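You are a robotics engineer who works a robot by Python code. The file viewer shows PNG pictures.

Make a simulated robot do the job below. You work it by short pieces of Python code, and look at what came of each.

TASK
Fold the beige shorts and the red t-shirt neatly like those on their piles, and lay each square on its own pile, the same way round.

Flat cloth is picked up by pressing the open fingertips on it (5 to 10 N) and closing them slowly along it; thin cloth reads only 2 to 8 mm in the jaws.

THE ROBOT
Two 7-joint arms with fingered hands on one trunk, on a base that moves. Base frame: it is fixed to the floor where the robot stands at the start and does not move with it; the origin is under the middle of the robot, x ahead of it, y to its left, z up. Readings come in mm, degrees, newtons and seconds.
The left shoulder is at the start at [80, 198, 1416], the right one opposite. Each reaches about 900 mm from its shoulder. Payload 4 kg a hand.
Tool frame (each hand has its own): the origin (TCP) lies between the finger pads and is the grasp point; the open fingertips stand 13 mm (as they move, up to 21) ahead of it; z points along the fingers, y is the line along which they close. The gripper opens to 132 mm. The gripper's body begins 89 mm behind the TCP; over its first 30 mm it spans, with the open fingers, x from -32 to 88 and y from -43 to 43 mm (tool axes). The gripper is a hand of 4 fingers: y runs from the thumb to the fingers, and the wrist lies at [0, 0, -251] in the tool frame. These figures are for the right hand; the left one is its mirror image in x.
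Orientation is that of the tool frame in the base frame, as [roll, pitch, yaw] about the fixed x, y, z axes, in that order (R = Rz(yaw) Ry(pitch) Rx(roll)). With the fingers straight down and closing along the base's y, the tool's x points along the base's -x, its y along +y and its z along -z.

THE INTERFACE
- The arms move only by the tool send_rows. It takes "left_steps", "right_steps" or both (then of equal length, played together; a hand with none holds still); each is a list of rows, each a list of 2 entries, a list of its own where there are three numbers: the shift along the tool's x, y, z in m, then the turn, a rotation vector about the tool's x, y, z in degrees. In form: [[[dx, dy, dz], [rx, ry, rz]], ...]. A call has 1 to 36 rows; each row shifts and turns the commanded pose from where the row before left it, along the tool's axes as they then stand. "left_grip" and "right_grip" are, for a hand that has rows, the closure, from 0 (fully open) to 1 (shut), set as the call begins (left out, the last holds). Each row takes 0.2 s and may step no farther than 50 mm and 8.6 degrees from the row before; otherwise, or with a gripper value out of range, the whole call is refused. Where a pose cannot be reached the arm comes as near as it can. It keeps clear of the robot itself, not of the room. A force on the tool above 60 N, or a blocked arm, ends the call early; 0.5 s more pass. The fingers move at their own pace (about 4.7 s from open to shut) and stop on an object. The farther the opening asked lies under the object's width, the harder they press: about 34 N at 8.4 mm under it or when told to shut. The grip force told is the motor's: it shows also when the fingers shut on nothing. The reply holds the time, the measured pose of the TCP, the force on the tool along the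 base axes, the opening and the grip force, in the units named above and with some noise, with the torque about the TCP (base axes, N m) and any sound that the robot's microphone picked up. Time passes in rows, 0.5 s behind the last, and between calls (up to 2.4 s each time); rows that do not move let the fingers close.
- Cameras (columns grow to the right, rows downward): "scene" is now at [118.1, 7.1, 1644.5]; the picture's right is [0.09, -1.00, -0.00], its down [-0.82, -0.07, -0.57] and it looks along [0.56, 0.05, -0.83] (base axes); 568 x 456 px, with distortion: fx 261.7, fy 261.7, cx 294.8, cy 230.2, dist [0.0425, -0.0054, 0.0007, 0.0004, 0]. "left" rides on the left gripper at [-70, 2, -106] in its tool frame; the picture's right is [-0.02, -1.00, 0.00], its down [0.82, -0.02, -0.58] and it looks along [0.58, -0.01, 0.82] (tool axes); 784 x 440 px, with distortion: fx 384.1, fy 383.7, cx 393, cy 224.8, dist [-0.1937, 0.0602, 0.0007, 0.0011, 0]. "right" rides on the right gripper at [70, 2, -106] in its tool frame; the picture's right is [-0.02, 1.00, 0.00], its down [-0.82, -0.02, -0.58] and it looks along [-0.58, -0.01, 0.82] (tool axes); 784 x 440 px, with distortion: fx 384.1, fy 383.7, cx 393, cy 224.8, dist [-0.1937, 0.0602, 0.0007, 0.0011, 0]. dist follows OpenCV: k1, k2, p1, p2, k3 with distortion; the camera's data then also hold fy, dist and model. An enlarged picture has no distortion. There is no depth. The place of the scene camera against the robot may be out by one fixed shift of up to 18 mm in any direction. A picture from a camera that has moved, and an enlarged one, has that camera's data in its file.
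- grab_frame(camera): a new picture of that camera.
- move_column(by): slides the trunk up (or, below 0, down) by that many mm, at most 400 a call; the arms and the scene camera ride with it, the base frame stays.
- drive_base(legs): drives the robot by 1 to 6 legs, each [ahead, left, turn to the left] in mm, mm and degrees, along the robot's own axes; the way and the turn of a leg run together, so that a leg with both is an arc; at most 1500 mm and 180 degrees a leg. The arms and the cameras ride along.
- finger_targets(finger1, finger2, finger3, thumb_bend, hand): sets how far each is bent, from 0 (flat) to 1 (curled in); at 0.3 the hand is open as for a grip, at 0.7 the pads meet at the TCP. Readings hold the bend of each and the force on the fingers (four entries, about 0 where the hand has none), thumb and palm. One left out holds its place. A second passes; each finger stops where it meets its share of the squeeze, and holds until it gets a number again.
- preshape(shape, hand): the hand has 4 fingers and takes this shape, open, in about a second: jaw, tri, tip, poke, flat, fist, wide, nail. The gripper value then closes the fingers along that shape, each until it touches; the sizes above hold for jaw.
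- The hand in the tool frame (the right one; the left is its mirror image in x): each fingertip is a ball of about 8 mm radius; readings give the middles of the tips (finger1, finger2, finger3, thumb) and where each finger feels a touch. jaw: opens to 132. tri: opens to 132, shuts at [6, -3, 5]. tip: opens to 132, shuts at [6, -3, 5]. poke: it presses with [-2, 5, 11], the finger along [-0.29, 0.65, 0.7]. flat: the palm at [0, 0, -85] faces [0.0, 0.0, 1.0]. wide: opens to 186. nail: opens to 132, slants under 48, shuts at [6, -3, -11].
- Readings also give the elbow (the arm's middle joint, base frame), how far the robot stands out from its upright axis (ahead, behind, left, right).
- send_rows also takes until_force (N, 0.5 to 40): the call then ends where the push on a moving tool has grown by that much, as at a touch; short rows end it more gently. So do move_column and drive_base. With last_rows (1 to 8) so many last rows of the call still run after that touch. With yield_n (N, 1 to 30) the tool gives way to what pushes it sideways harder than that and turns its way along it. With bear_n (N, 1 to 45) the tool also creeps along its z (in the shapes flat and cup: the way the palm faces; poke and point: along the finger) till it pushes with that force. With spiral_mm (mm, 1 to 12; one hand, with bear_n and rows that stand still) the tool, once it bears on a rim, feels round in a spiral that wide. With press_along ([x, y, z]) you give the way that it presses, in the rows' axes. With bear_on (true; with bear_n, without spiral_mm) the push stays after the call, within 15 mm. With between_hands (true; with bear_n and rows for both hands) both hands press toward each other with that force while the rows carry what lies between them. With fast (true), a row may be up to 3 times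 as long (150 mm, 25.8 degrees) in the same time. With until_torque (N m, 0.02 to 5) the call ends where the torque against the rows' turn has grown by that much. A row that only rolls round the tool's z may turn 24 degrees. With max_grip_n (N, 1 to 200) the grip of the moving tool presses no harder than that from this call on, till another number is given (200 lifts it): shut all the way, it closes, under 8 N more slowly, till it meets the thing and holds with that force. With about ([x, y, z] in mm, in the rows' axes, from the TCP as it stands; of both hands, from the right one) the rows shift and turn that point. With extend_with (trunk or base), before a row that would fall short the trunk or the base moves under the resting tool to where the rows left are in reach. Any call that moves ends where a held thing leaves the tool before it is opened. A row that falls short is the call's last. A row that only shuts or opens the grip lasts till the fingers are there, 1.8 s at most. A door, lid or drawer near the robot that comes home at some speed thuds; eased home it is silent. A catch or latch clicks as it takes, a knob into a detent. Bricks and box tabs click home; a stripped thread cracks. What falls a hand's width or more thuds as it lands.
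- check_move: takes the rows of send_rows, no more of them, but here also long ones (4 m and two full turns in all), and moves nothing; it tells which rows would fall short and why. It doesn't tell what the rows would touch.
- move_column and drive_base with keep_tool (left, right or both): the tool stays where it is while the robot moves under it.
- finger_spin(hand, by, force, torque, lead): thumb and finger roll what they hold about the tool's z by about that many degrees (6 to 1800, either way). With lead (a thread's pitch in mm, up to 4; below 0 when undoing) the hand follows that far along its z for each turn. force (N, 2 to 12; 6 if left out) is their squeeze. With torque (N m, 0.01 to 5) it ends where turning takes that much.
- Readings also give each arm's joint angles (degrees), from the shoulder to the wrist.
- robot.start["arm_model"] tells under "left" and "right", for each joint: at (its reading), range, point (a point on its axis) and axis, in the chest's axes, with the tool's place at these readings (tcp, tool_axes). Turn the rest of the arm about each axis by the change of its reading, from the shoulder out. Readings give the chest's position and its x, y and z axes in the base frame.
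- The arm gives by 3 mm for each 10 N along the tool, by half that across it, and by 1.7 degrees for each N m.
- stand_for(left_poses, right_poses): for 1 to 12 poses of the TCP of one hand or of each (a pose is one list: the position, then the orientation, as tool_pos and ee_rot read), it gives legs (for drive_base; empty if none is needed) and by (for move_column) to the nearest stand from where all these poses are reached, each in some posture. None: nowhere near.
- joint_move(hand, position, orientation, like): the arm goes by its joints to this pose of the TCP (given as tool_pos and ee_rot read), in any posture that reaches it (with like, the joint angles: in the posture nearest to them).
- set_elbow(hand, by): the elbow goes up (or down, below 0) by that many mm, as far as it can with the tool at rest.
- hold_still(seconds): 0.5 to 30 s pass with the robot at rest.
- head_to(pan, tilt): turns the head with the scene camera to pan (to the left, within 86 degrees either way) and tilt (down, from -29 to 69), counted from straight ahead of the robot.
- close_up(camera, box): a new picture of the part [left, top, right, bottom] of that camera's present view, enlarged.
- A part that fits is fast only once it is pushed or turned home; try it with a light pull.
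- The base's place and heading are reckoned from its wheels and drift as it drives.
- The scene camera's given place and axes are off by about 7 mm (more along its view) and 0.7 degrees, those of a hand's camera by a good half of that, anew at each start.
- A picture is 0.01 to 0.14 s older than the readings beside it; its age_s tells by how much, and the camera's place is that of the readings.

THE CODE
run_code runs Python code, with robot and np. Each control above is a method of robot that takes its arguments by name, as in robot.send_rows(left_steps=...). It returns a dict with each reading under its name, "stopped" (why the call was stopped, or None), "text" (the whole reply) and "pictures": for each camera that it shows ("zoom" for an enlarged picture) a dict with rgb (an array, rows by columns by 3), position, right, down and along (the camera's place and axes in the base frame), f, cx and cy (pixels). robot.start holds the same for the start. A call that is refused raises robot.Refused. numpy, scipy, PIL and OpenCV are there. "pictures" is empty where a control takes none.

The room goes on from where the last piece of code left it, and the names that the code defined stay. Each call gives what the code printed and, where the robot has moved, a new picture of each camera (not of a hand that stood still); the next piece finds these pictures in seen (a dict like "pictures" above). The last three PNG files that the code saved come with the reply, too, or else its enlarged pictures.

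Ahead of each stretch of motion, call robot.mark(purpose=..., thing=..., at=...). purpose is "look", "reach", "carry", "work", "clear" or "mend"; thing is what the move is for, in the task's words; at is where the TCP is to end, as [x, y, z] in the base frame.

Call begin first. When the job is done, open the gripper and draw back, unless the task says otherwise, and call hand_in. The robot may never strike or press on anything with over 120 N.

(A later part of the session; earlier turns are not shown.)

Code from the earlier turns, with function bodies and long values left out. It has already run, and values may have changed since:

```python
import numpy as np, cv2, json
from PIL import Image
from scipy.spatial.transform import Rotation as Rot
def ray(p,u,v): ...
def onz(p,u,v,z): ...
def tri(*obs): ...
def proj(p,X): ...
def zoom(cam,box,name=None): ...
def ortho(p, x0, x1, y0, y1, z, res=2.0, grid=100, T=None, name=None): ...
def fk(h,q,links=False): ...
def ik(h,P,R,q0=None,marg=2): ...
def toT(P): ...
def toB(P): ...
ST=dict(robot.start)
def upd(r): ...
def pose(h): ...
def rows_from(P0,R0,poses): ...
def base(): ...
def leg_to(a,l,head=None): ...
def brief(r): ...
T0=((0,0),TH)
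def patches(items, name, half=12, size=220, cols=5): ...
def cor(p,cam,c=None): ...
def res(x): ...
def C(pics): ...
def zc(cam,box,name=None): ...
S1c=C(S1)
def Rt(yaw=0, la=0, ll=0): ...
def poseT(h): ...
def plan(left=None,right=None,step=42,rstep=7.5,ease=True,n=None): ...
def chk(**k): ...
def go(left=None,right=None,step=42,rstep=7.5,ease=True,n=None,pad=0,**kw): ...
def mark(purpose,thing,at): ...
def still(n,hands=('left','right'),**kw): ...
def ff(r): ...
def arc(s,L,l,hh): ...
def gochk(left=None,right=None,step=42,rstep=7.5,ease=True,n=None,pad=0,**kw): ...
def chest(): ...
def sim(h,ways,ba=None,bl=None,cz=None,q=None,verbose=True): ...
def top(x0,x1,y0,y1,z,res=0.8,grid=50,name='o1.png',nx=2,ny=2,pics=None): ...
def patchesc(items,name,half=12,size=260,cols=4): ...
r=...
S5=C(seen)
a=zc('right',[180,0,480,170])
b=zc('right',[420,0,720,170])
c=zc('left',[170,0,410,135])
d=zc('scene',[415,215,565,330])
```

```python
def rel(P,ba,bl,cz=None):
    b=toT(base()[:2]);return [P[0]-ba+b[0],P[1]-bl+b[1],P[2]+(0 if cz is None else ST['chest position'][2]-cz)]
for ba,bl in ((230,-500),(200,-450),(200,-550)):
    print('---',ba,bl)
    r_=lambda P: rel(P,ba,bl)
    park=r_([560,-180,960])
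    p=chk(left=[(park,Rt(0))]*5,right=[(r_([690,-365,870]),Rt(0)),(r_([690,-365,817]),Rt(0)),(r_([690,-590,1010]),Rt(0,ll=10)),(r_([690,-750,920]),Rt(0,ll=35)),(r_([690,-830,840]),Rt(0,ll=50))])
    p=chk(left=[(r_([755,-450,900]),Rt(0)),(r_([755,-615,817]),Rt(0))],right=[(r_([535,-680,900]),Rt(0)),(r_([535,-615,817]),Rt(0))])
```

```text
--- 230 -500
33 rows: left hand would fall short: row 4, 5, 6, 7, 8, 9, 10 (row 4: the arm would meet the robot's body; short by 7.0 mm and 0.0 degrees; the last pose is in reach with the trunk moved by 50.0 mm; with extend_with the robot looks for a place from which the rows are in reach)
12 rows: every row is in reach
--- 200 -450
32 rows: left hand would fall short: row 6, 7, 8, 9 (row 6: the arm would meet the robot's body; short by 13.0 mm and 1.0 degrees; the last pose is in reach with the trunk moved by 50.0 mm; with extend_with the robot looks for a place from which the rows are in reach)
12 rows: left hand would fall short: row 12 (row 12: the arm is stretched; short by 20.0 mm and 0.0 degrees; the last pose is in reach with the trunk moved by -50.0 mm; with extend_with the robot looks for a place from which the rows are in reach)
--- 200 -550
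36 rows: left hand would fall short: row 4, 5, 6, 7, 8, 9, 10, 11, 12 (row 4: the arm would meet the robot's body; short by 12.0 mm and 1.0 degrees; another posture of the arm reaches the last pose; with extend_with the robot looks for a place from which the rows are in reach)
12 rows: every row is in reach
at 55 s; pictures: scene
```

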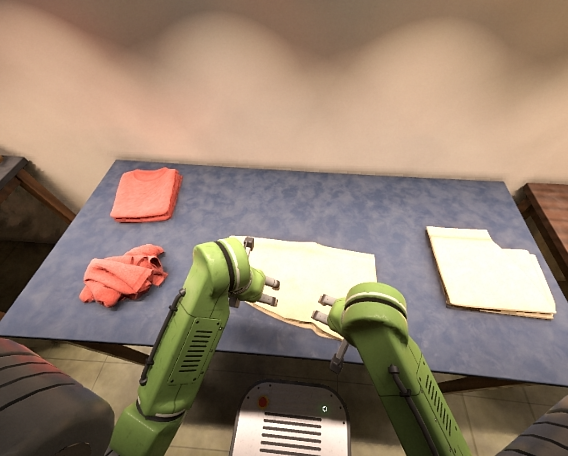

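```python
mark('reach','beige shorts',[688,-372,865])
r=robot.drive_base(legs=[leg_to(235,-520)]);brief(r)
r=gochk(left=[([630,-260,975],Rt(0,la=5)),([660,-120,980],Rt(0))],right=[([620,-500,940],Rt(-8,la=4)),([688,-372,868],Rt(0))],right_grip=0.66,left_grip=0.55)
S6=C(seen) if False else None
```

```text
t=56.4 stopped=None
left: T=[ 580.5 -395.6  957. ] rot=[178.6, 13.8, -162.4] F=[-1.1, -1.6, 1.6] w=97.5 gf=0.1 q=[-20.6, -56.3, 70.2, 105.5, 124.6, 135.0, -128.3]
right: T=[ 524.9 -617.6  958.1] rot=[174.8, 12.9, -178.6] F=[0.2, -0.9, 1.3] w=97.8 gf=0.0 q=[-32.7, -67.3, 69.7, 113.8, 40.3, -131.5, 10.4]
base T=[ 228.  -518.4] hd=24.5 chest z=1330.9
NOT RUN: left hand would fall short: row 4, 5, 6, 7, 8, 9 (row 4: the arm would meet the robot's body; short by 15.0 mm and 1.0 degrees; another posture of the arm reaches the last pose; with extend_with the robot looks for a place from which the rows are in reach)
at 56 s; pictures: scene, right, left
```

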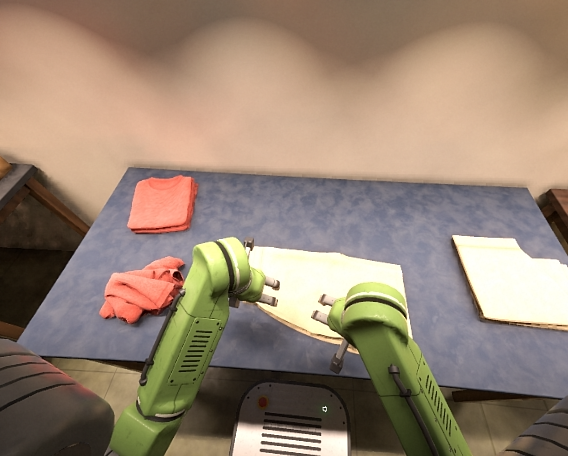

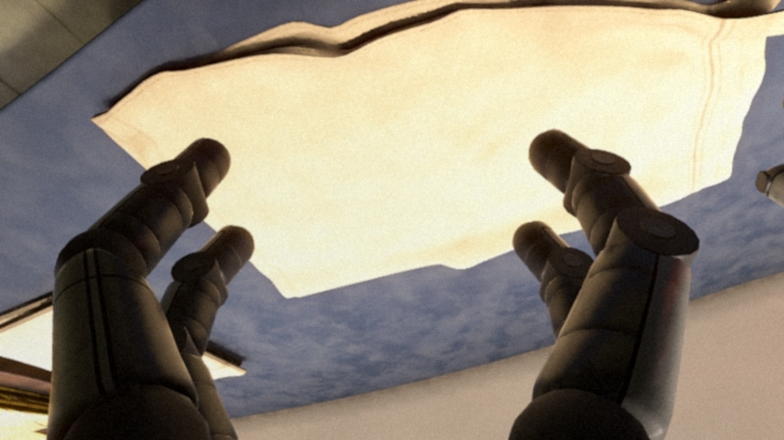

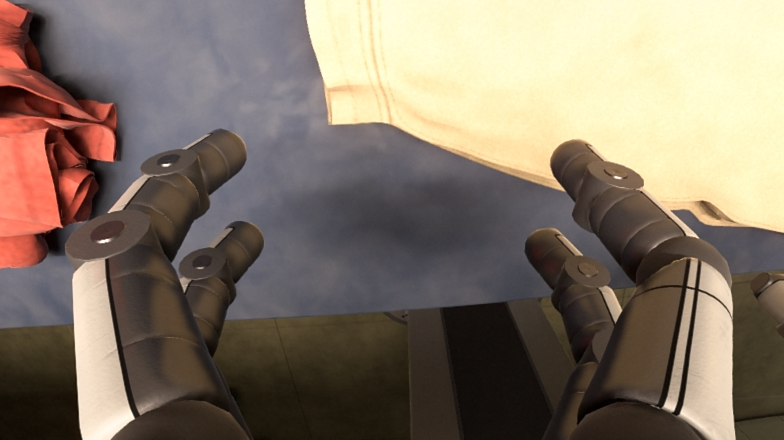

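```python
r=gochk(left=[([700,-290,960],Rt(0,la=8)),([740,-110,960],Rt(0,la=5))],right=[([610,-520,945],Rt(-8,la=4)),([688,-372,868],Rt(0))],right_grip=0.66,left_grip=0.55)
if r:
    S6=C({'right':robot.grab_frame(camera='right')['pictures']['right']})
    a=ortho([S6['right']],560,820,-480,-260,812,res=0.4,grid=20,T=T0,name='o1.png')
    _=zc('right',[440,0,784,200],'zb.png')
```

```text
t=59.0 stopped=None
left: T=[ 739.5 -112.7  961.8] rot=[179.8, 5.2, -155.8] F=[-0.6, -2.2, 0.5] w=58.8 gf=0.1 q=[27.3, -5.8, 75.7, 41.0, 132.2, 134.6, -166.8]
right: T=[ 687.4 -375.   869.2] rot=[179.8, 0.1, -155.9] F=[1.7, 0.2, 1.2] w=44.2 gf=0.1 q=[-42.5, 11.6, 47.5, 39.9, 42.2, -122.3, -5.1]
base T=[ 227.8 -518.8] hd=24.5 chest z=1329.3
left joints allow a turn about the tool's z of: [10.0, -360.0]
right joints allow a turn about the tool's z of: [180.0, -170.0]
at 59 s; pictures: scene, right, left, o1.png, zb.png
```

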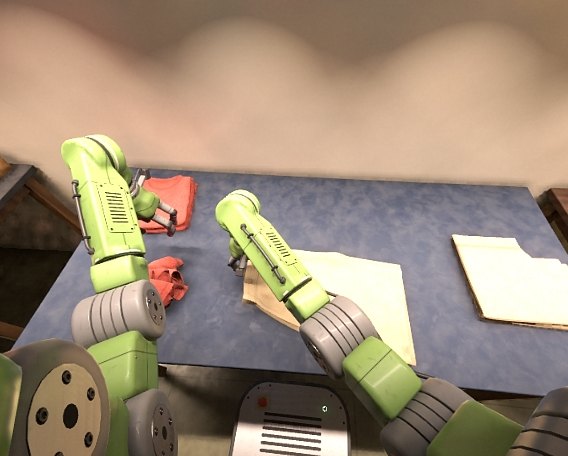

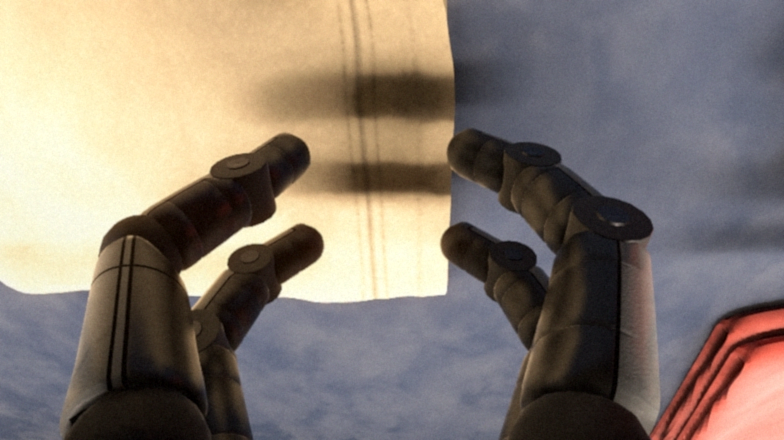

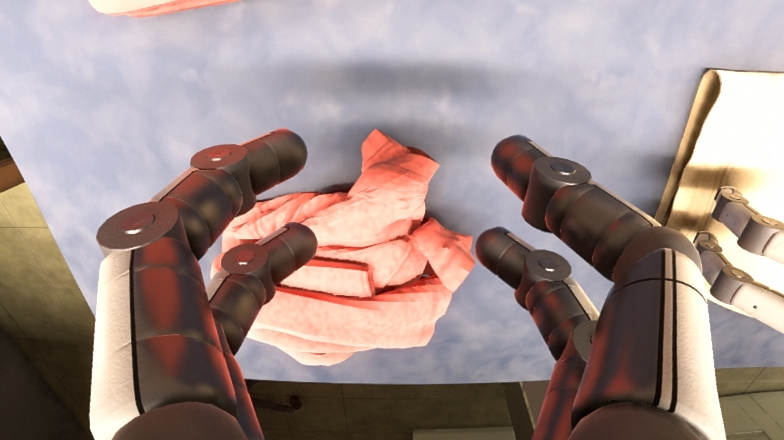

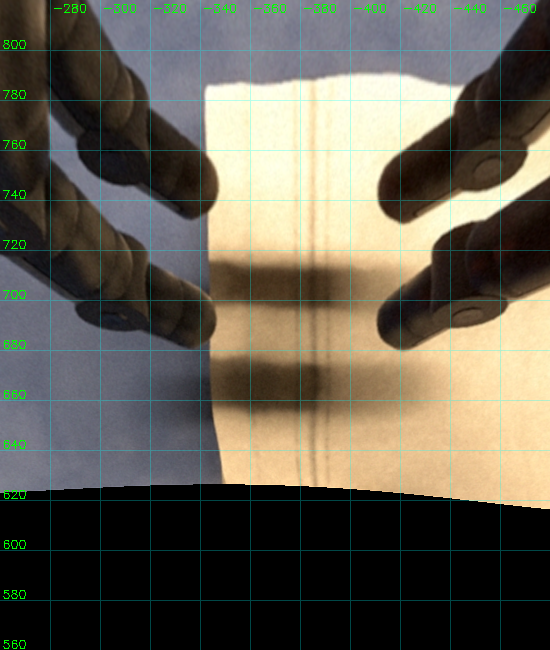

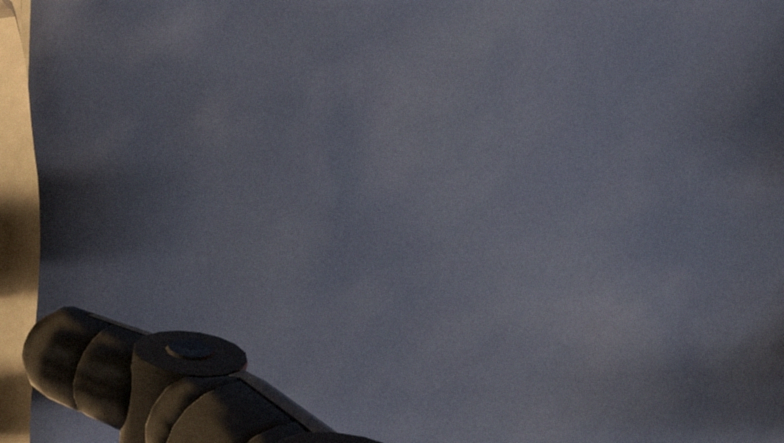

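```python
S6=C(seen)
zW=zc('left',[600,50,784,330],'za.png')
zH2=zc('left',[200,110,500,380],'zb.png')
```

```text
at 59 s; pictures: za.png, zb.png
```

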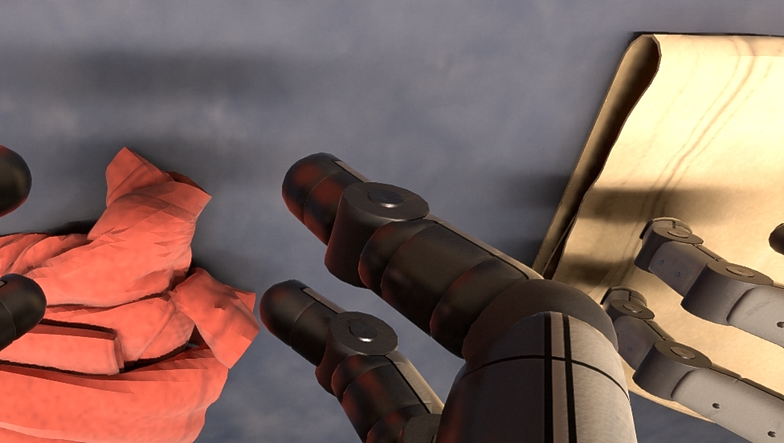

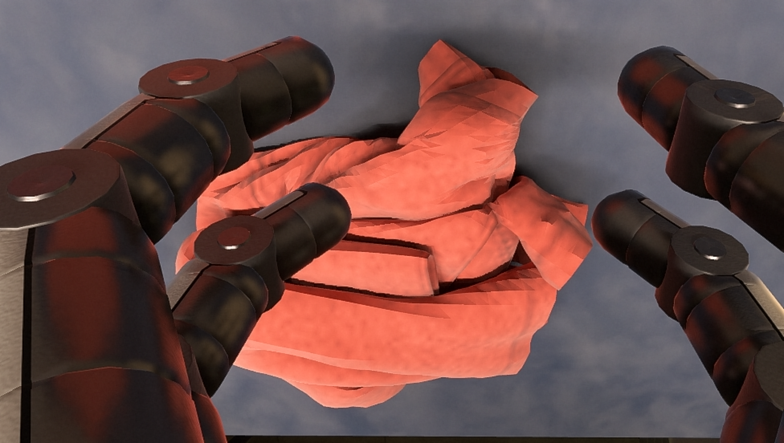

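```python
mark('reach','beige shorts',[685,-384,817])
r=gochk(right=[([685,-384,820],Rt(0))],step=20)
r=still(7,('right',),bear_n=7)
if r['right_contact_force'][2]<4.5: r=still(5,('right',),bear_n=7)
r=still(4,('right',),bear_n=7,right_grip=1)
mark('work','beige shorts',[685,-420,885])
if r['right_grip_width']<12:
    r=gochk(right=[([685,-392,845],None),([685,-425,885],None)],step=18)
```

```text
t=60.3 stopped=None
left: T=[ 739.9 -112.2  961.3] rot=[179.8, 5.2, -155.8] F=[-0.7, -2.7, 1.0] w=58.8 gf=0.1 q=[27.3, -5.8, 75.6, 41.1, 132.2, 134.6, -166.8]
right: T=[ 685.6 -382.9  819.7] rot=[179.9, 0.0, -155.4] F=[2.9, 0.5, 3.4] w=44.2 gf=0.0 q=[-41.9, 11.9, 40.9, 40.2, 37.4, -113.5, -11.0]
base T=[ 227.8 -518.8] hd=24.5 chest z=1329.4
right joints allow a turn about the tool's z of: [190.0, -160.0]
t=62.2 stopped=None
left: T=[ 739.9 -112.2  961.3] rot=[179.8, 5.2, -155.8] F=[-0.6, -2.6, 1.0] w=58.8 gf=0.1 q=[27.3, -5.7, 75.5, 41.0, 132.2, 134.6, -166.7]
right: T=[ 685.8 -382.6  818.6] rot=[179.7, 0.1, -155.4] F=[1.3, 0.2, 6.9] w=44.7 gf=0.1 q=[-41.9, 11.9, 40.7, 40.3, 37.2, -113.0, -11.3]
base T=[ 227.8 -518.8] hd=24.5 chest z=1329.4
right joints allow a turn about the tool's z of: [190.0, -160.0]
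t=64.9 stopped=None
left: T=[ 739.7 -112.4  961.6] rot=[179.8, 5.2, -155.8] F=[-0.5, -2.5, 1.0] w=58.8 gf=0.0 q=[27.3, -5.7, 75.5, 41.0, 132.3, 134.6, -166.8]
right: T=[ 686.  -382.9  819.4] rot=[179.8, 0.0, -155.4] F=[-0.5, -1.8, 9.3] w=9.1 gf=33.9 q=[-41.8, 12.1, 40.7, 40.0, 37.3, -113.2, -11.2]
base T=[ 227.8 -518.8] hd=24.5 chest z=1329.4
right joints allow a turn about the tool's z of: [190.0, -160.0]
t=67.3 stopped=None
left: T=[ 740.1 -112.3  961.2] rot=[179.8, 5.2, -155.8] F=[-1.2, -2.9, 0.8] w=58.8 gf=0.1 q=[27.3, -5.7, 75.6, 41.0, 132.2, 134.6, -166.8]
right: T=[ 683.4 -426.4  882.9] rot=[-180.0, 0.0, -155.5] F=[1.2, -1.2, -1.0] w=9.1 gf=34.2 q=[-38.1, 0.3, 57.3, 45.4, 46.4, -129.1, -5.7]
base T=[ 227.8 -518.8] hd=24.5 chest z=1329.3
right joints allow a turn about the tool's z of: [190.0, -180.0]
at 67 s; pictures: scene, right
```

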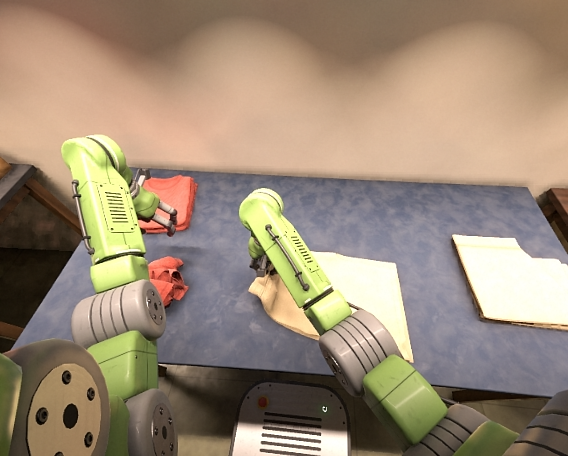

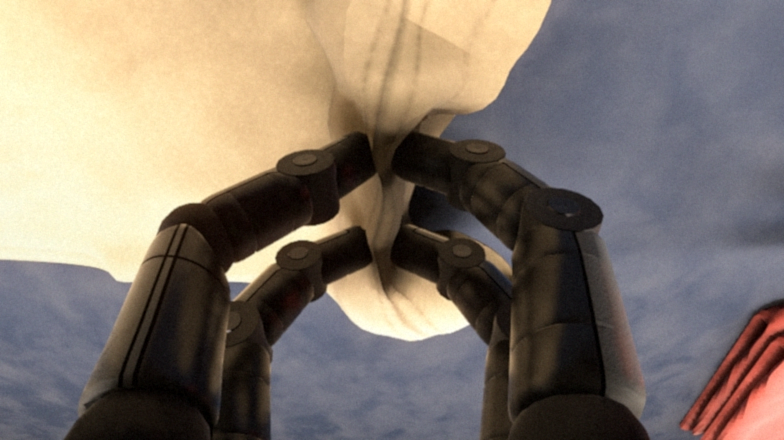

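```python
zW=zc('left',[600,40,784,300],'za.png')
_=zc('scene',[225,235,330,335],'zb.png')
_=top(400,900,-950,-250,810,res=0.7)
```

```text
at 71 s; pictures: za.png, zb.png, o1.png
```

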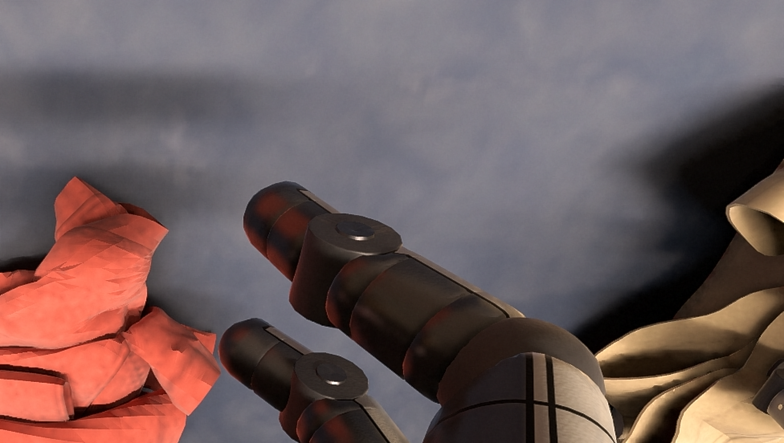

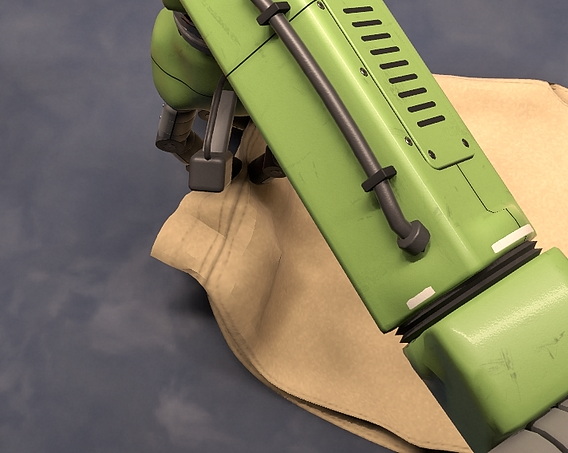

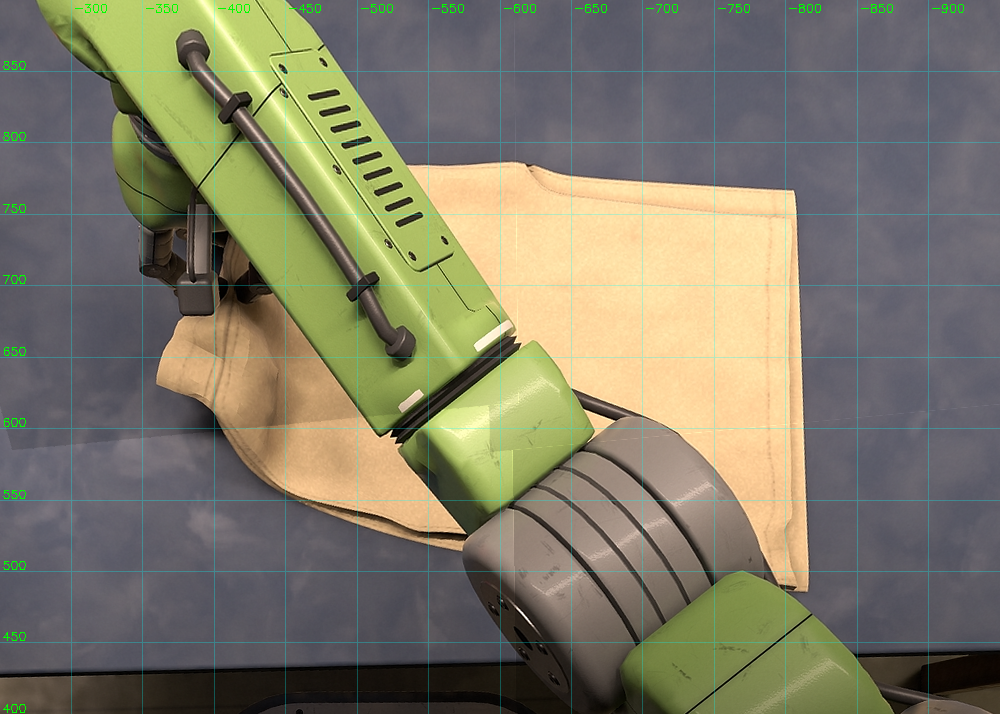

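```python
mark('work','beige shorts',[690,-806,850])
r=gochk(right=[([685,-510,955],Rt(0,ll=3)),([686,-604,992],Rt(0,ll=15)),([688,-725,930],Rt(0,ll=36)),([690,-806,850],Rt(1,ll=50))],step=24,rstep=5)
_=top(400,900,-950,-450,815,res=0.6)
```

```text
t=77.0 stopped=None
left: T=[ 740.1 -113.3  961.6] rot=[179.8, 5.2, -155.8] F=[-1.5, -2.5, 0.3] w=58.8 gf=0.1 q=[27.4, -5.7, 76.0, 40.7, 131.9, 135.1, -167.2]
right: T=[ 691.2 -805.8  850.6] rot=[130.4, 0.6, -154.7] F=[1.1, 3.5, 0.8] w=9.1 gf=34.0 q=[36.6, 5.5, 47.2, 30.6, 100.6, -147.1, -62.5]
base T=[ 227.8 -518.8] hd=24.5 chest z=1326.2
right joints allow a turn about the tool's z of: [250.0, -130.0]
at 77 s; pictures: scene, right, o1.png
```

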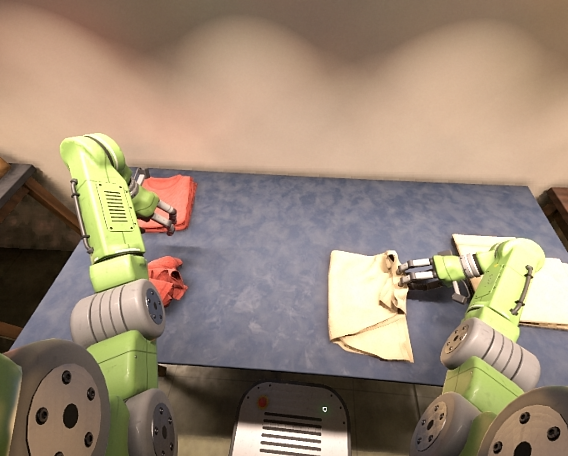

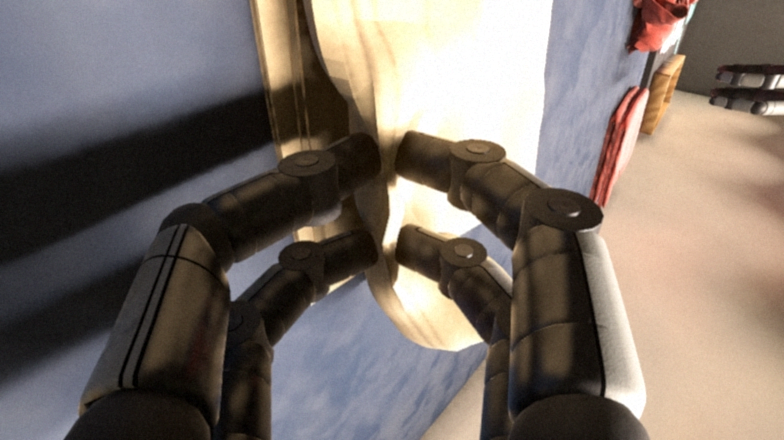

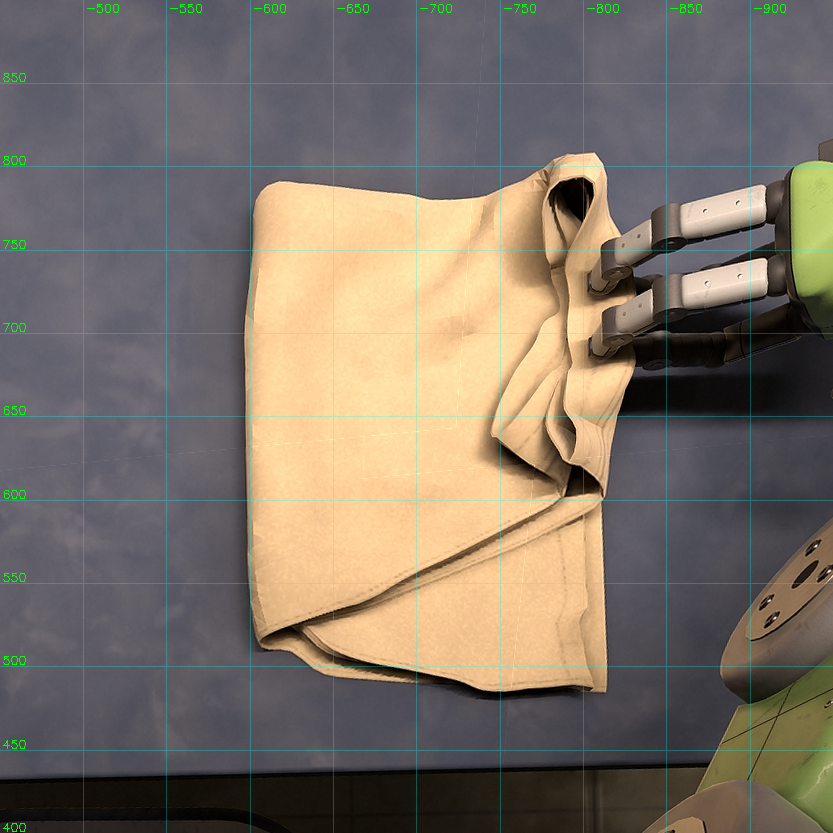

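```python
mark('clear','beige shorts',[690,-800,905])
r=go(right=[([690,-812,853],None)],n=2,pad=5,right_grip=0.68)
r=gochk(right=[([690,-822,880],Rt(5,ll=42)),([695,-790,915],Rt(85,ll=16))],right_grip=0.15)
_=top(400,900,-950,-450,818,res=0.6)
```

```text
t=78.5 stopped=None
left: T=[ 740.1 -113.4  961.7] rot=[179.8, 5.2, -155.8] F=[-1.6, -2.4, 0.3] w=58.8 gf=0.1 q=[27.4, -5.7, 76.0, 40.7, 131.9, 135.1, -167.2]
right: T=[ 689.5 -812.1  853.5] rot=[130.3, 0.6, -154.7] F=[1.2, 2.0, 0.6] w=43.2 gf=0.0 q=[37.4, 6.0, 47.7, 29.6, 101.2, -148.2, -62.2]
base T=[ 227.8 -518.8] hd=24.5 chest z=1326.2
right joints allow a turn about the tool's z of: [250.0, -130.0]
t=81.8 stopped=None
left: T=[ 740.2 -112.9  961.4] rot=[179.8, 5.2, -155.8] F=[-1.7, -2.7, -0.6] w=58.8 gf=0.1 q=[27.4, -5.5, 73.2, 42.7, 132.7, 133.9, -166.3]
right: T=[ 694.9 -789.4  915. ] rot=[178.6, 16.2, -70.8] F=[-0.1, -0.4, 1.0] w=111.8 gf=0.1 q=[20.7, -10.1, 52.4, 70.6, 89.1, -161.4, -116.5]
base T=[ 227.8 -518.8] hd=24.5 chest z=1337.5
right joints allow a turn about the tool's z of: [320.0, -50.0]
at 82 s; pictures: scene, right, o1.png
```

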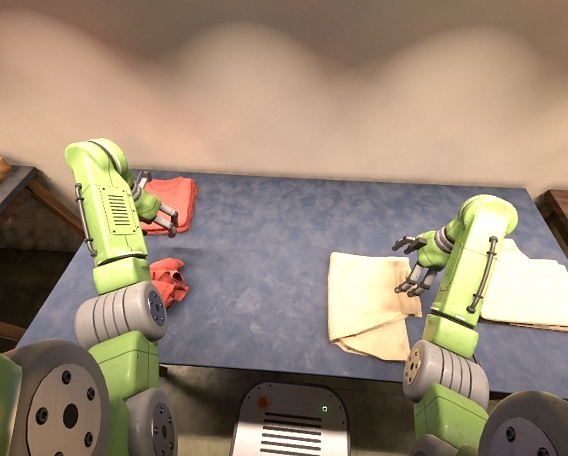

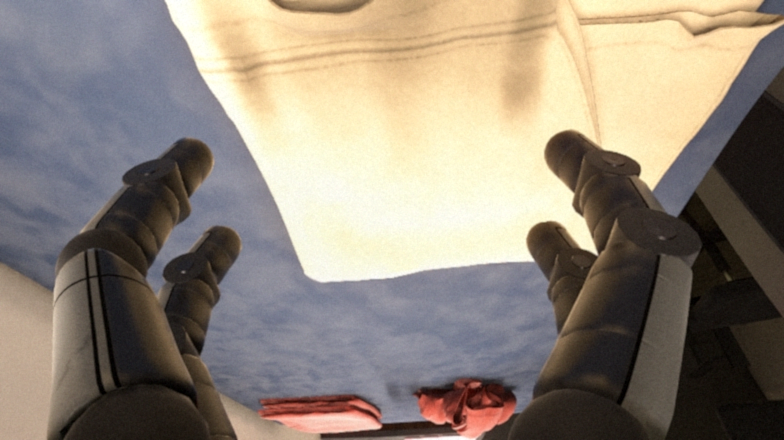

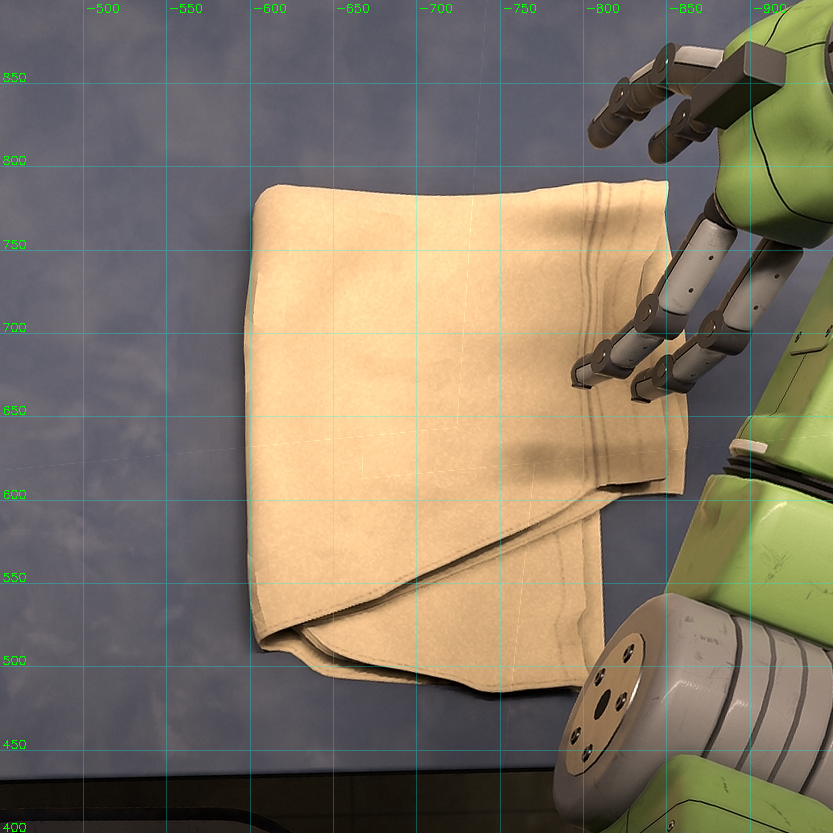

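```python
_=zc('scene',[375,245,435,325],'za.png')
_=zc('right',[160,0,560,120],'zb.png')
_=zc('left',[600,40,784,300],'zc.png')
```

```text
at 82 s; pictures: za.png, zb.png, zc.png
```

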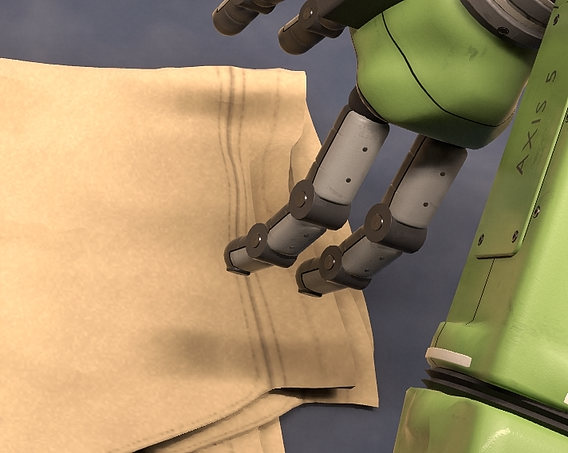

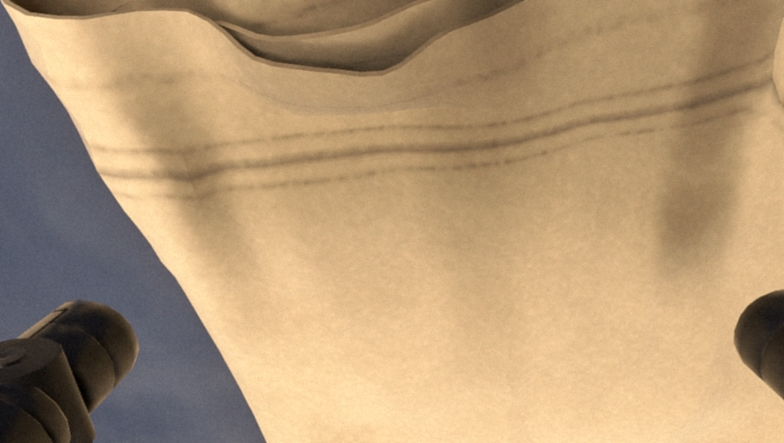

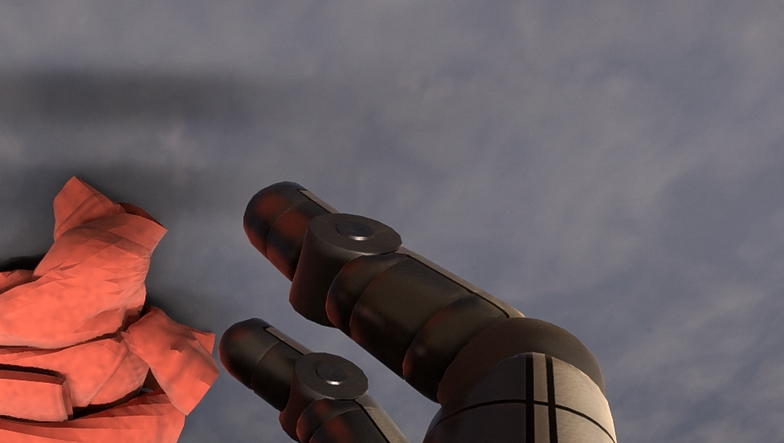

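```python
sc_=C(seen)['scene']
print('right leg foot',toT(onz(S5['scene'],441,385,0)).round(), 'left leg foot',toT(onz(S5['scene'],141,355,0)).round())
for h,l in(('left',-1040),('right',-1232)):
    sim(h,[([740,l,1065],Rt(90,la=30)),([925,l,1060],Rt(90,la=30)),([680,l,850],Rt(90,la=25))],ba=228,bl=-960,cz=1400,q=np.array([0,-30,70,80,130,130,-50.]) if h=='left' else np.array([0,-30,70,80,50,-130,-120.]))
mark('reach','beige shorts',[752,-640,868])
r=gochk(left=[([750,-420,930],Rt(0)),([752,-640,868],Rt(0))],right=[([600,-720,905],Rt(35,ll=5)),([560,-640,868],Rt(0))],left_grip=0.58,right_grip=0.58)
```

```text
right leg foot [  513. -1331.     0.] left leg foot [487. 237.   0.]
left [  740 -1040  1065] err 0.0 q [-42.  -6.  57.  71. 119. 121.  -6.] j3,j4,wrist [ 293. -751. 1233.] [ 407. -853. 1154.] [  614. -1040.  1283.]
left [  925 -1040  1060] err 0.0 q [-29.  35.  30.  42. 136.  97.  -1.] j3,j4,wrist [ 390. -810. 1262.] [ 536. -892. 1223.] [  799. -1040.  1278.]
left [  680 -1040   850] err 0.0 q [-46.  -6.  29.  72. 134.  92.  20.] j3,j4,wrist [ 294. -749. 1233.] [ 361. -819. 1091.] [  574. -1040.  1078.]
right [  740 -1232  1065] err 0.0 q [  14.  -27.   62.   91.   47. -119. -151.] j3,j4,wrist [  231. -1139.  1251.] [  353. -1169.  1134.] [  614. -1232.  1283.]
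right [  925 -1232  1060] err 0.0 q [   9.   16.   42.   58.   37. -103. -155.] j3,j4,wrist [  352. -1164.  1239.] [  511. -1189.  1180.] [  799. -1232.  1278.]
right [  680 -1232   850] err 0.0 q [  15.  -17.   11.  104.   33.  -88. -170.] j3,j4,wrist [  259. -1144.  1240.] [  278. -1150.  1069.] [  574. -1232.  1078.]
t=85.9 stopped=None
left: T=[ 752.7 -640.   868.8] rot=[-180.0, -0.2, -155.3] F=[-0.9, -1.7, 0.4] w=55.4 gf=0.1 q=[-35.9, 25.7, 32.4, 37.4, 140.5, 117.5, -93.2]
right: T=[ 561.1 -639.9  867. ] rot=[-180.0, -0.1, -155.6] F=[2.4, -1.3, 2.1] w=54.9 gf=0.0 q=[-17.4, -49.4, 65.5, 88.5, 48.3, -132.0, -24.3]
base T=[ 227.8 -518.8] hd=24.5 chest z=1337.5
left joints allow a turn about the tool's z of: [80.0, -270.0]
right joints allow a turn about the tool's z of: [200.0, -170.0]
at 86 s; pictures: scene, right, left
```

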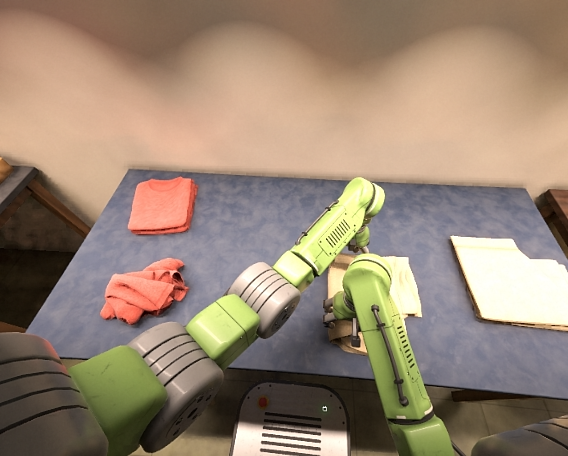

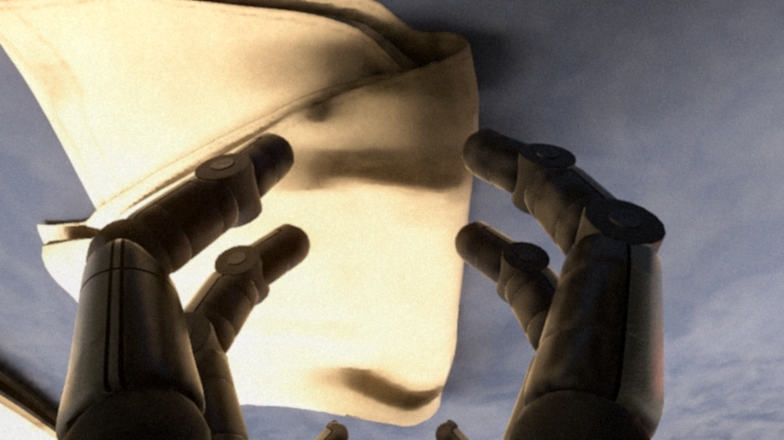

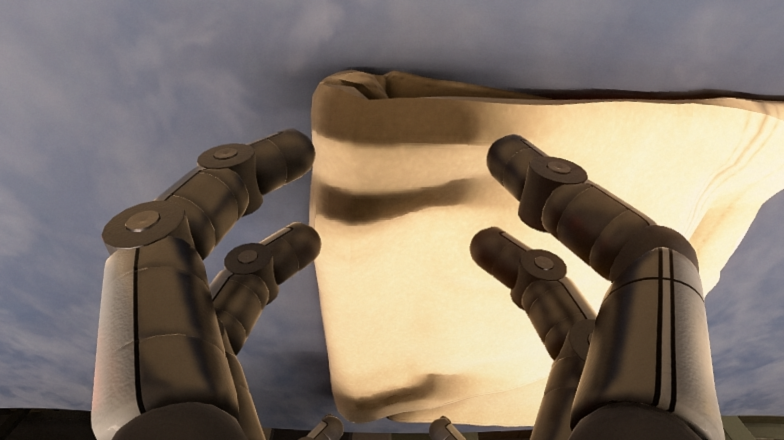

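```python
S7={h:cor(robot.grab_frame(camera=h)['pictures'][h],h) for h in('left','right')}
a=ortho([S7['left']],620,840,-760,-540,822,res=0.45,grid=20,T=T0)
b=ortho([S7['right']],460,680,-760,-540,822,res=0.45,grid=20,T=T0)
Image.fromarray(np.hstack([a,b])).save('o1.png')
print(poseT('left')[0],poseT('right')[0],ST['time_s'])
```

```text
[ 752.73531493 -640.02278526  868.8       ] [ 561.05338735 -639.92982939  867.        ] 85.9
at 86 s; pictures: o1.png
```

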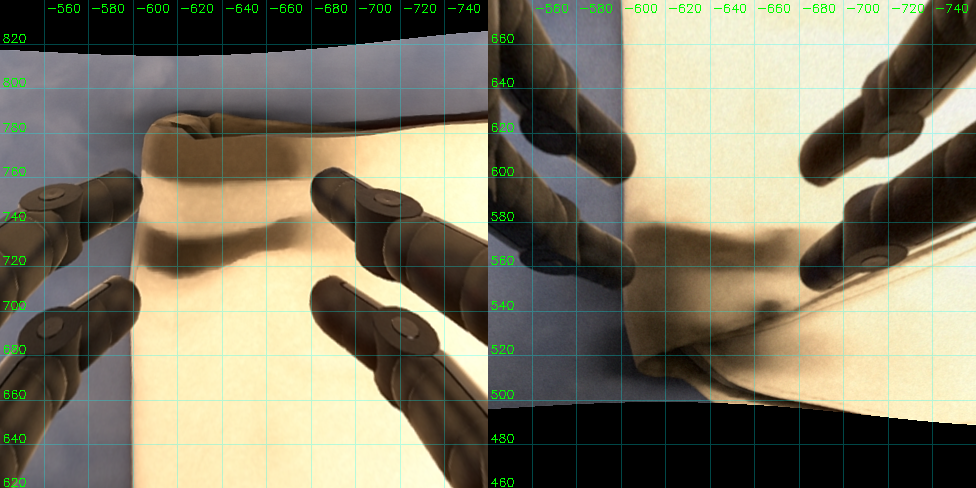

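```python
def pinch(hands,force=7,n0=7):
    r=still(n0,hands,bear_n=force)
    for k in range(3):
        if min(r[h+'_contact_force'][2] for h in hands)>=force-2.3: break
        r=still(5,hands,bear_n=force)
    return still(4,hands,bear_n=force,**{h+'_grip':1 for h in hands})
mark('reach','beige shorts',[748,-643,822])
r=gochk(left=[([748,-643,826],Rt(0))],right=[([565,-643,826],Rt(0))],step=18)
r=pinch(('left','right'))
mark('carry','beige shorts',[750,-630,890])
r=gochk(left=[([748,-641,850],None),([748,-632,890],None)],right=[([565,-641,850],None),([565,-632,890],None)],step=18)
```

```text
t=87.2 stopped=None
left: T=[ 747.1 -643.6  826.5] rot=[179.7, 0.1, -155.8] F=[-0.3, -0.8, 2.1] w=55.6 gf=0.2 q=[-36.7, 27.7, 25.5, 36.3, 144.8, 108.8, -88.3]
right: T=[ 565.3 -642.9  827.3] rot=[-180.0, 0.0, -155.6] F=[1.6, -0.8, 2.7] w=54.9 gf=0.1 q=[-16.5, -45.1, 58.3, 86.4, 43.1, -123.7, -30.5]
base T=[ 227.8 -518.8] hd=24.5 chest z=1337.6
left joints allow a turn about the tool's z of: [90.0, -260.0]
right joints allow a turn about the tool's z of: [210.0, -150.0]
t=89.1 stopped=None
left: T=[ 747.6 -643.3  822.6] rot=[179.9, 0.2, -155.7] F=[-1.8, -1.5, 6.7] w=55.1 gf=0.0 q=[-36.6, 28.2, 24.6, 36.1, 145.4, 107.7, -87.8]
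right: T=[ 565.1 -642.7  822.7] rot=[180.0, 0.1, -155.6] F=[0.2, -0.1, 5.5] w=55.1 gf=0.1 q=[-16.5, -44.7, 57.5, 86.1, 42.3, -122.6, -31.2]
base T=[ 227.8 -518.8] hd=24.5 chest z=1337.6
left joints allow a turn about the tool's z of: [90.0, -260.0]
right joints allow a turn about the tool's z of: [210.0, -150.0]
t=92.8 stopped=None
left: T=[ 747.1 -644.2  825.1] rot=[179.9, 0.1, -155.8] F=[-2.5, -1.5, 6.7] w=15.3 gf=33.8 q=[-36.7, 28.1, 25.0, 36.1, 145.2, 108.2, -88.1]
right: T=[ 565.4 -643.1  824.6] rot=[180.0, 0.2, -155.5] F=[2.8, -0.5, 7.6] w=17.4 gf=33.9 q=[-16.5, -44.8, 57.8, 86.2, 42.4, -122.9, -31.1]
base T=[ 227.8 -518.8] hd=24.5 chest z=1337.6
left joints allow a turn about the tool's z of: [90.0, -260.0]
right joints allow a turn about the tool's z of: [210.0, -150.0]
t=94.4 stopped=None
left: T=[ 748.1 -630.7  887.1] rot=[179.9, 0.1, -155.8] F=[-4.0, -4.2, -1.6] w=15.1 gf=33.8 q=[-35.5, 21.5, 37.8, 39.9, 137.3, 122.9, -97.2]
right: T=[ 565.  -631.9  887.5] rot=[-180.0, 0.0, -155.5] F=[3.3, 0.3, -0.9] w=16.9 gf=33.9 q=[-18.9, -50.7, 70.7, 86.8, 50.8, -135.8, -20.3]
base T=[ 227.8 -518.8] hd=24.5 chest z=1337.5
left joints allow a turn about the tool's z of: [80.0, -270.0]
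right joints allow a turn about the tool's z of: [200.0, -170.0]
at 95 s; pictures: scene, right, left
```

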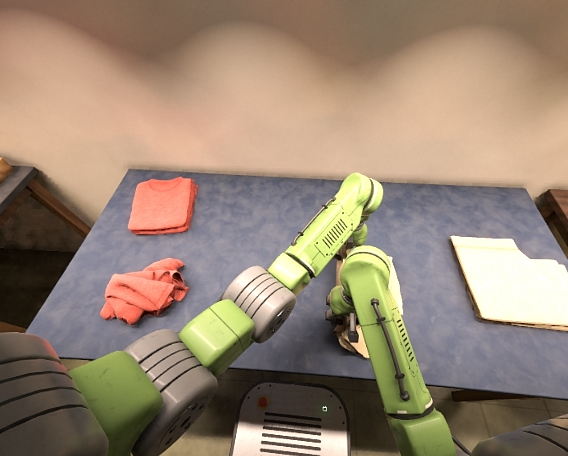

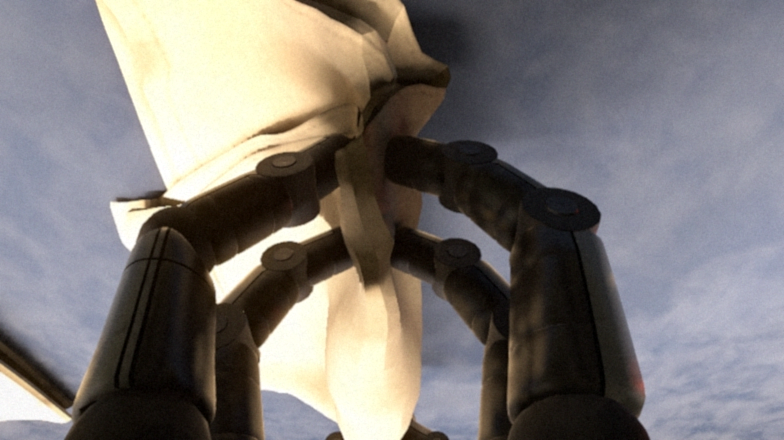

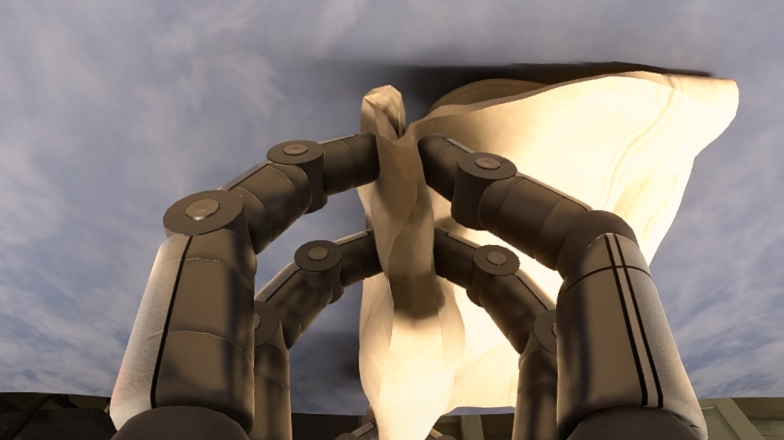

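```python
def Rz(a): return Rot.from_euler('z',a,degrees=True).as_matrix()
mark('carry','beige shorts',[730,-560,1070])
r=robot.move_column(by=80);brief(r)
lw=[];rw=[]
for th,c,z,ln in((20,(668,-625),1005,5),(45,(690,-605),1040,14),(70,(712,-580),1062,23),(90,(730,-560),1070,28)):
    d=91*np.array([np.cos(np.radians(th)),np.sin(np.radians(th))]);R=Rz(th)@Rt(0,ll=-ln)
    lw.append(([c[0]+d[0],c[1]+d[1],z],R));rw.append(([c[0]-d[0],c[1]-d[1],z],R))
r=gochk(left=lw,right=rw,step=25,rstep=5.5)
```

```text
t=96.2 stopped=None
left: T=[ 747.8 -630.8  966.1] rot=[179.9, 0.1, -155.8] F=[-2.9, -2.8, -1.1] w=15.1 gf=33.8 q=[-35.5, 21.3, 38.4, 39.4, 137.3, 122.8, -97.2]
right: T=[ 565.4 -631.9  966.3] rot=[-180.0, 0.0, -155.6] F=[1.9, 0.1, 0.4] w=16.9 gf=34.3 q=[-18.9, -50.7, 70.9, 86.7, 50.9, -135.9, -20.3]
base T=[ 227.8 -518.8] hd=24.5 chest z=1416.0
t=101.3 stopped=None
left: T=[ 730.4 -468.7 1071.3] rot=[-152.2, 0.0, -65.7] F=[-0.5, -5.5, -1.1] w=14.3 gf=33.6 q=[-26.3, -18.6, 51.6, 94.6, 122.2, 127.7, -24.6]
right: T=[ 728.5 -651.3 1071.4] rot=[-152.0, -0.1, -66.0] F=[0.5, -0.3, 0.7] w=16.6 gf=34.3 q=[-12.7, -24.9, 53.1, 100.0, 37.8, -125.5, -125.5]
base T=[ 227.8 -518.8] hd=24.5 chest z=1416.6
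left joints allow a turn about the tool's z of: [160.0, -210.0]
right joints allow a turn about the tool's z of: [310.0, -50.0]
at 101 s; pictures: scene, right, left
```

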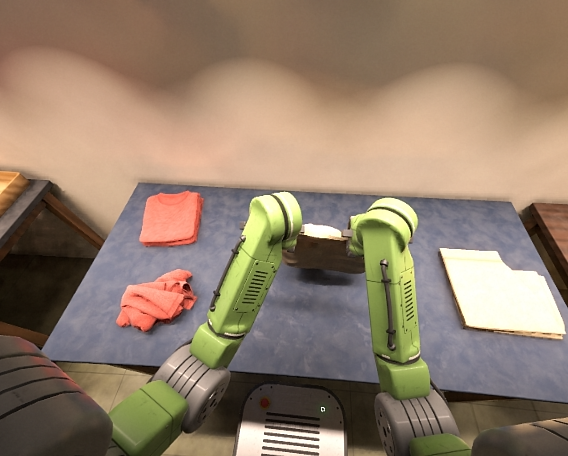

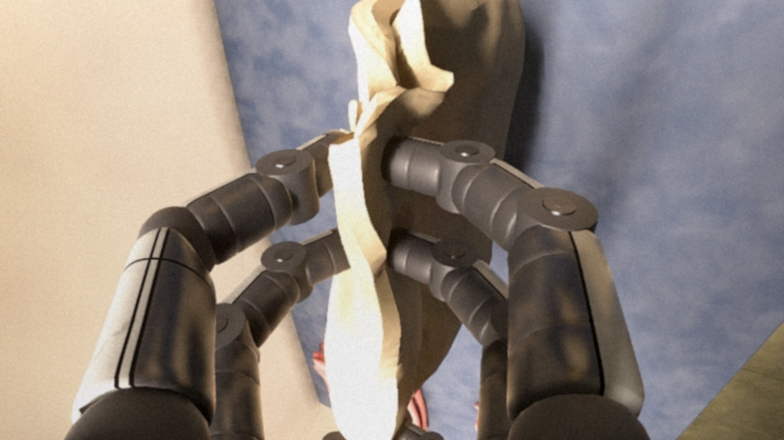

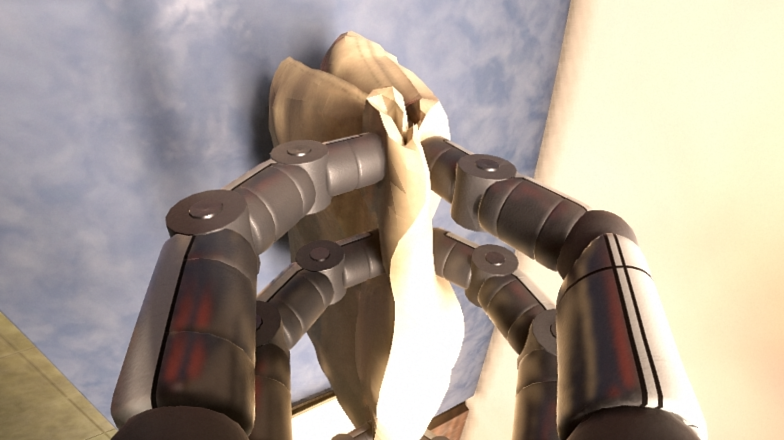

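```python
X,e=tri((S1c['scene'],490.5,293.5),(S1c['right'],60,213));print('pile waist right',toT(X).round(),e)
zP2=zc('scene',[430,235,568,350])
mark('carry','beige shorts',[730,-1050,1070])
r=robot.drive_base(legs=[leg_to(230,-1010)]);brief(r)
a=ortho([zP2],550,950,-1400,-950,828,res=0.7,grid=50,T=T0)
pp=top(550,950,-1400,-950,828,res=0.7,name=None)
b=ortho(pp,550,950,-1400,-950,828,res=0.7,grid=50,T=T0)
Image.fromarray(np.hstack([a,b])).save('o1.png')
```

```text
pile waist right [  890. -1201.   816.] [3.2, 3.2]
t=106.2 stopped=None
left: T=[ 727.3 -969.4 1070.8] rot=[-152.2, -0.1, -65.8] F=[-0.9, -4.9, -0.1] w=14.3 gf=33.9 q=[-26.3, -18.7, 51.6, 94.7, 122.2, 127.7, -24.5]
right: T=[  725.6 -1152.3  1071.4] rot=[-152.1, 0.0, -65.8] F=[-0.3, 0.1, 0.4] w=16.6 gf=33.8 q=[-12.5, -24.9, 53.2, 99.9, 38.3, -125.6, -125.8]
base T=[  230.5 -1018.2] hd=24.4 chest z=1416.6
at 107 s; pictures: scene, right, left, o1.png
```

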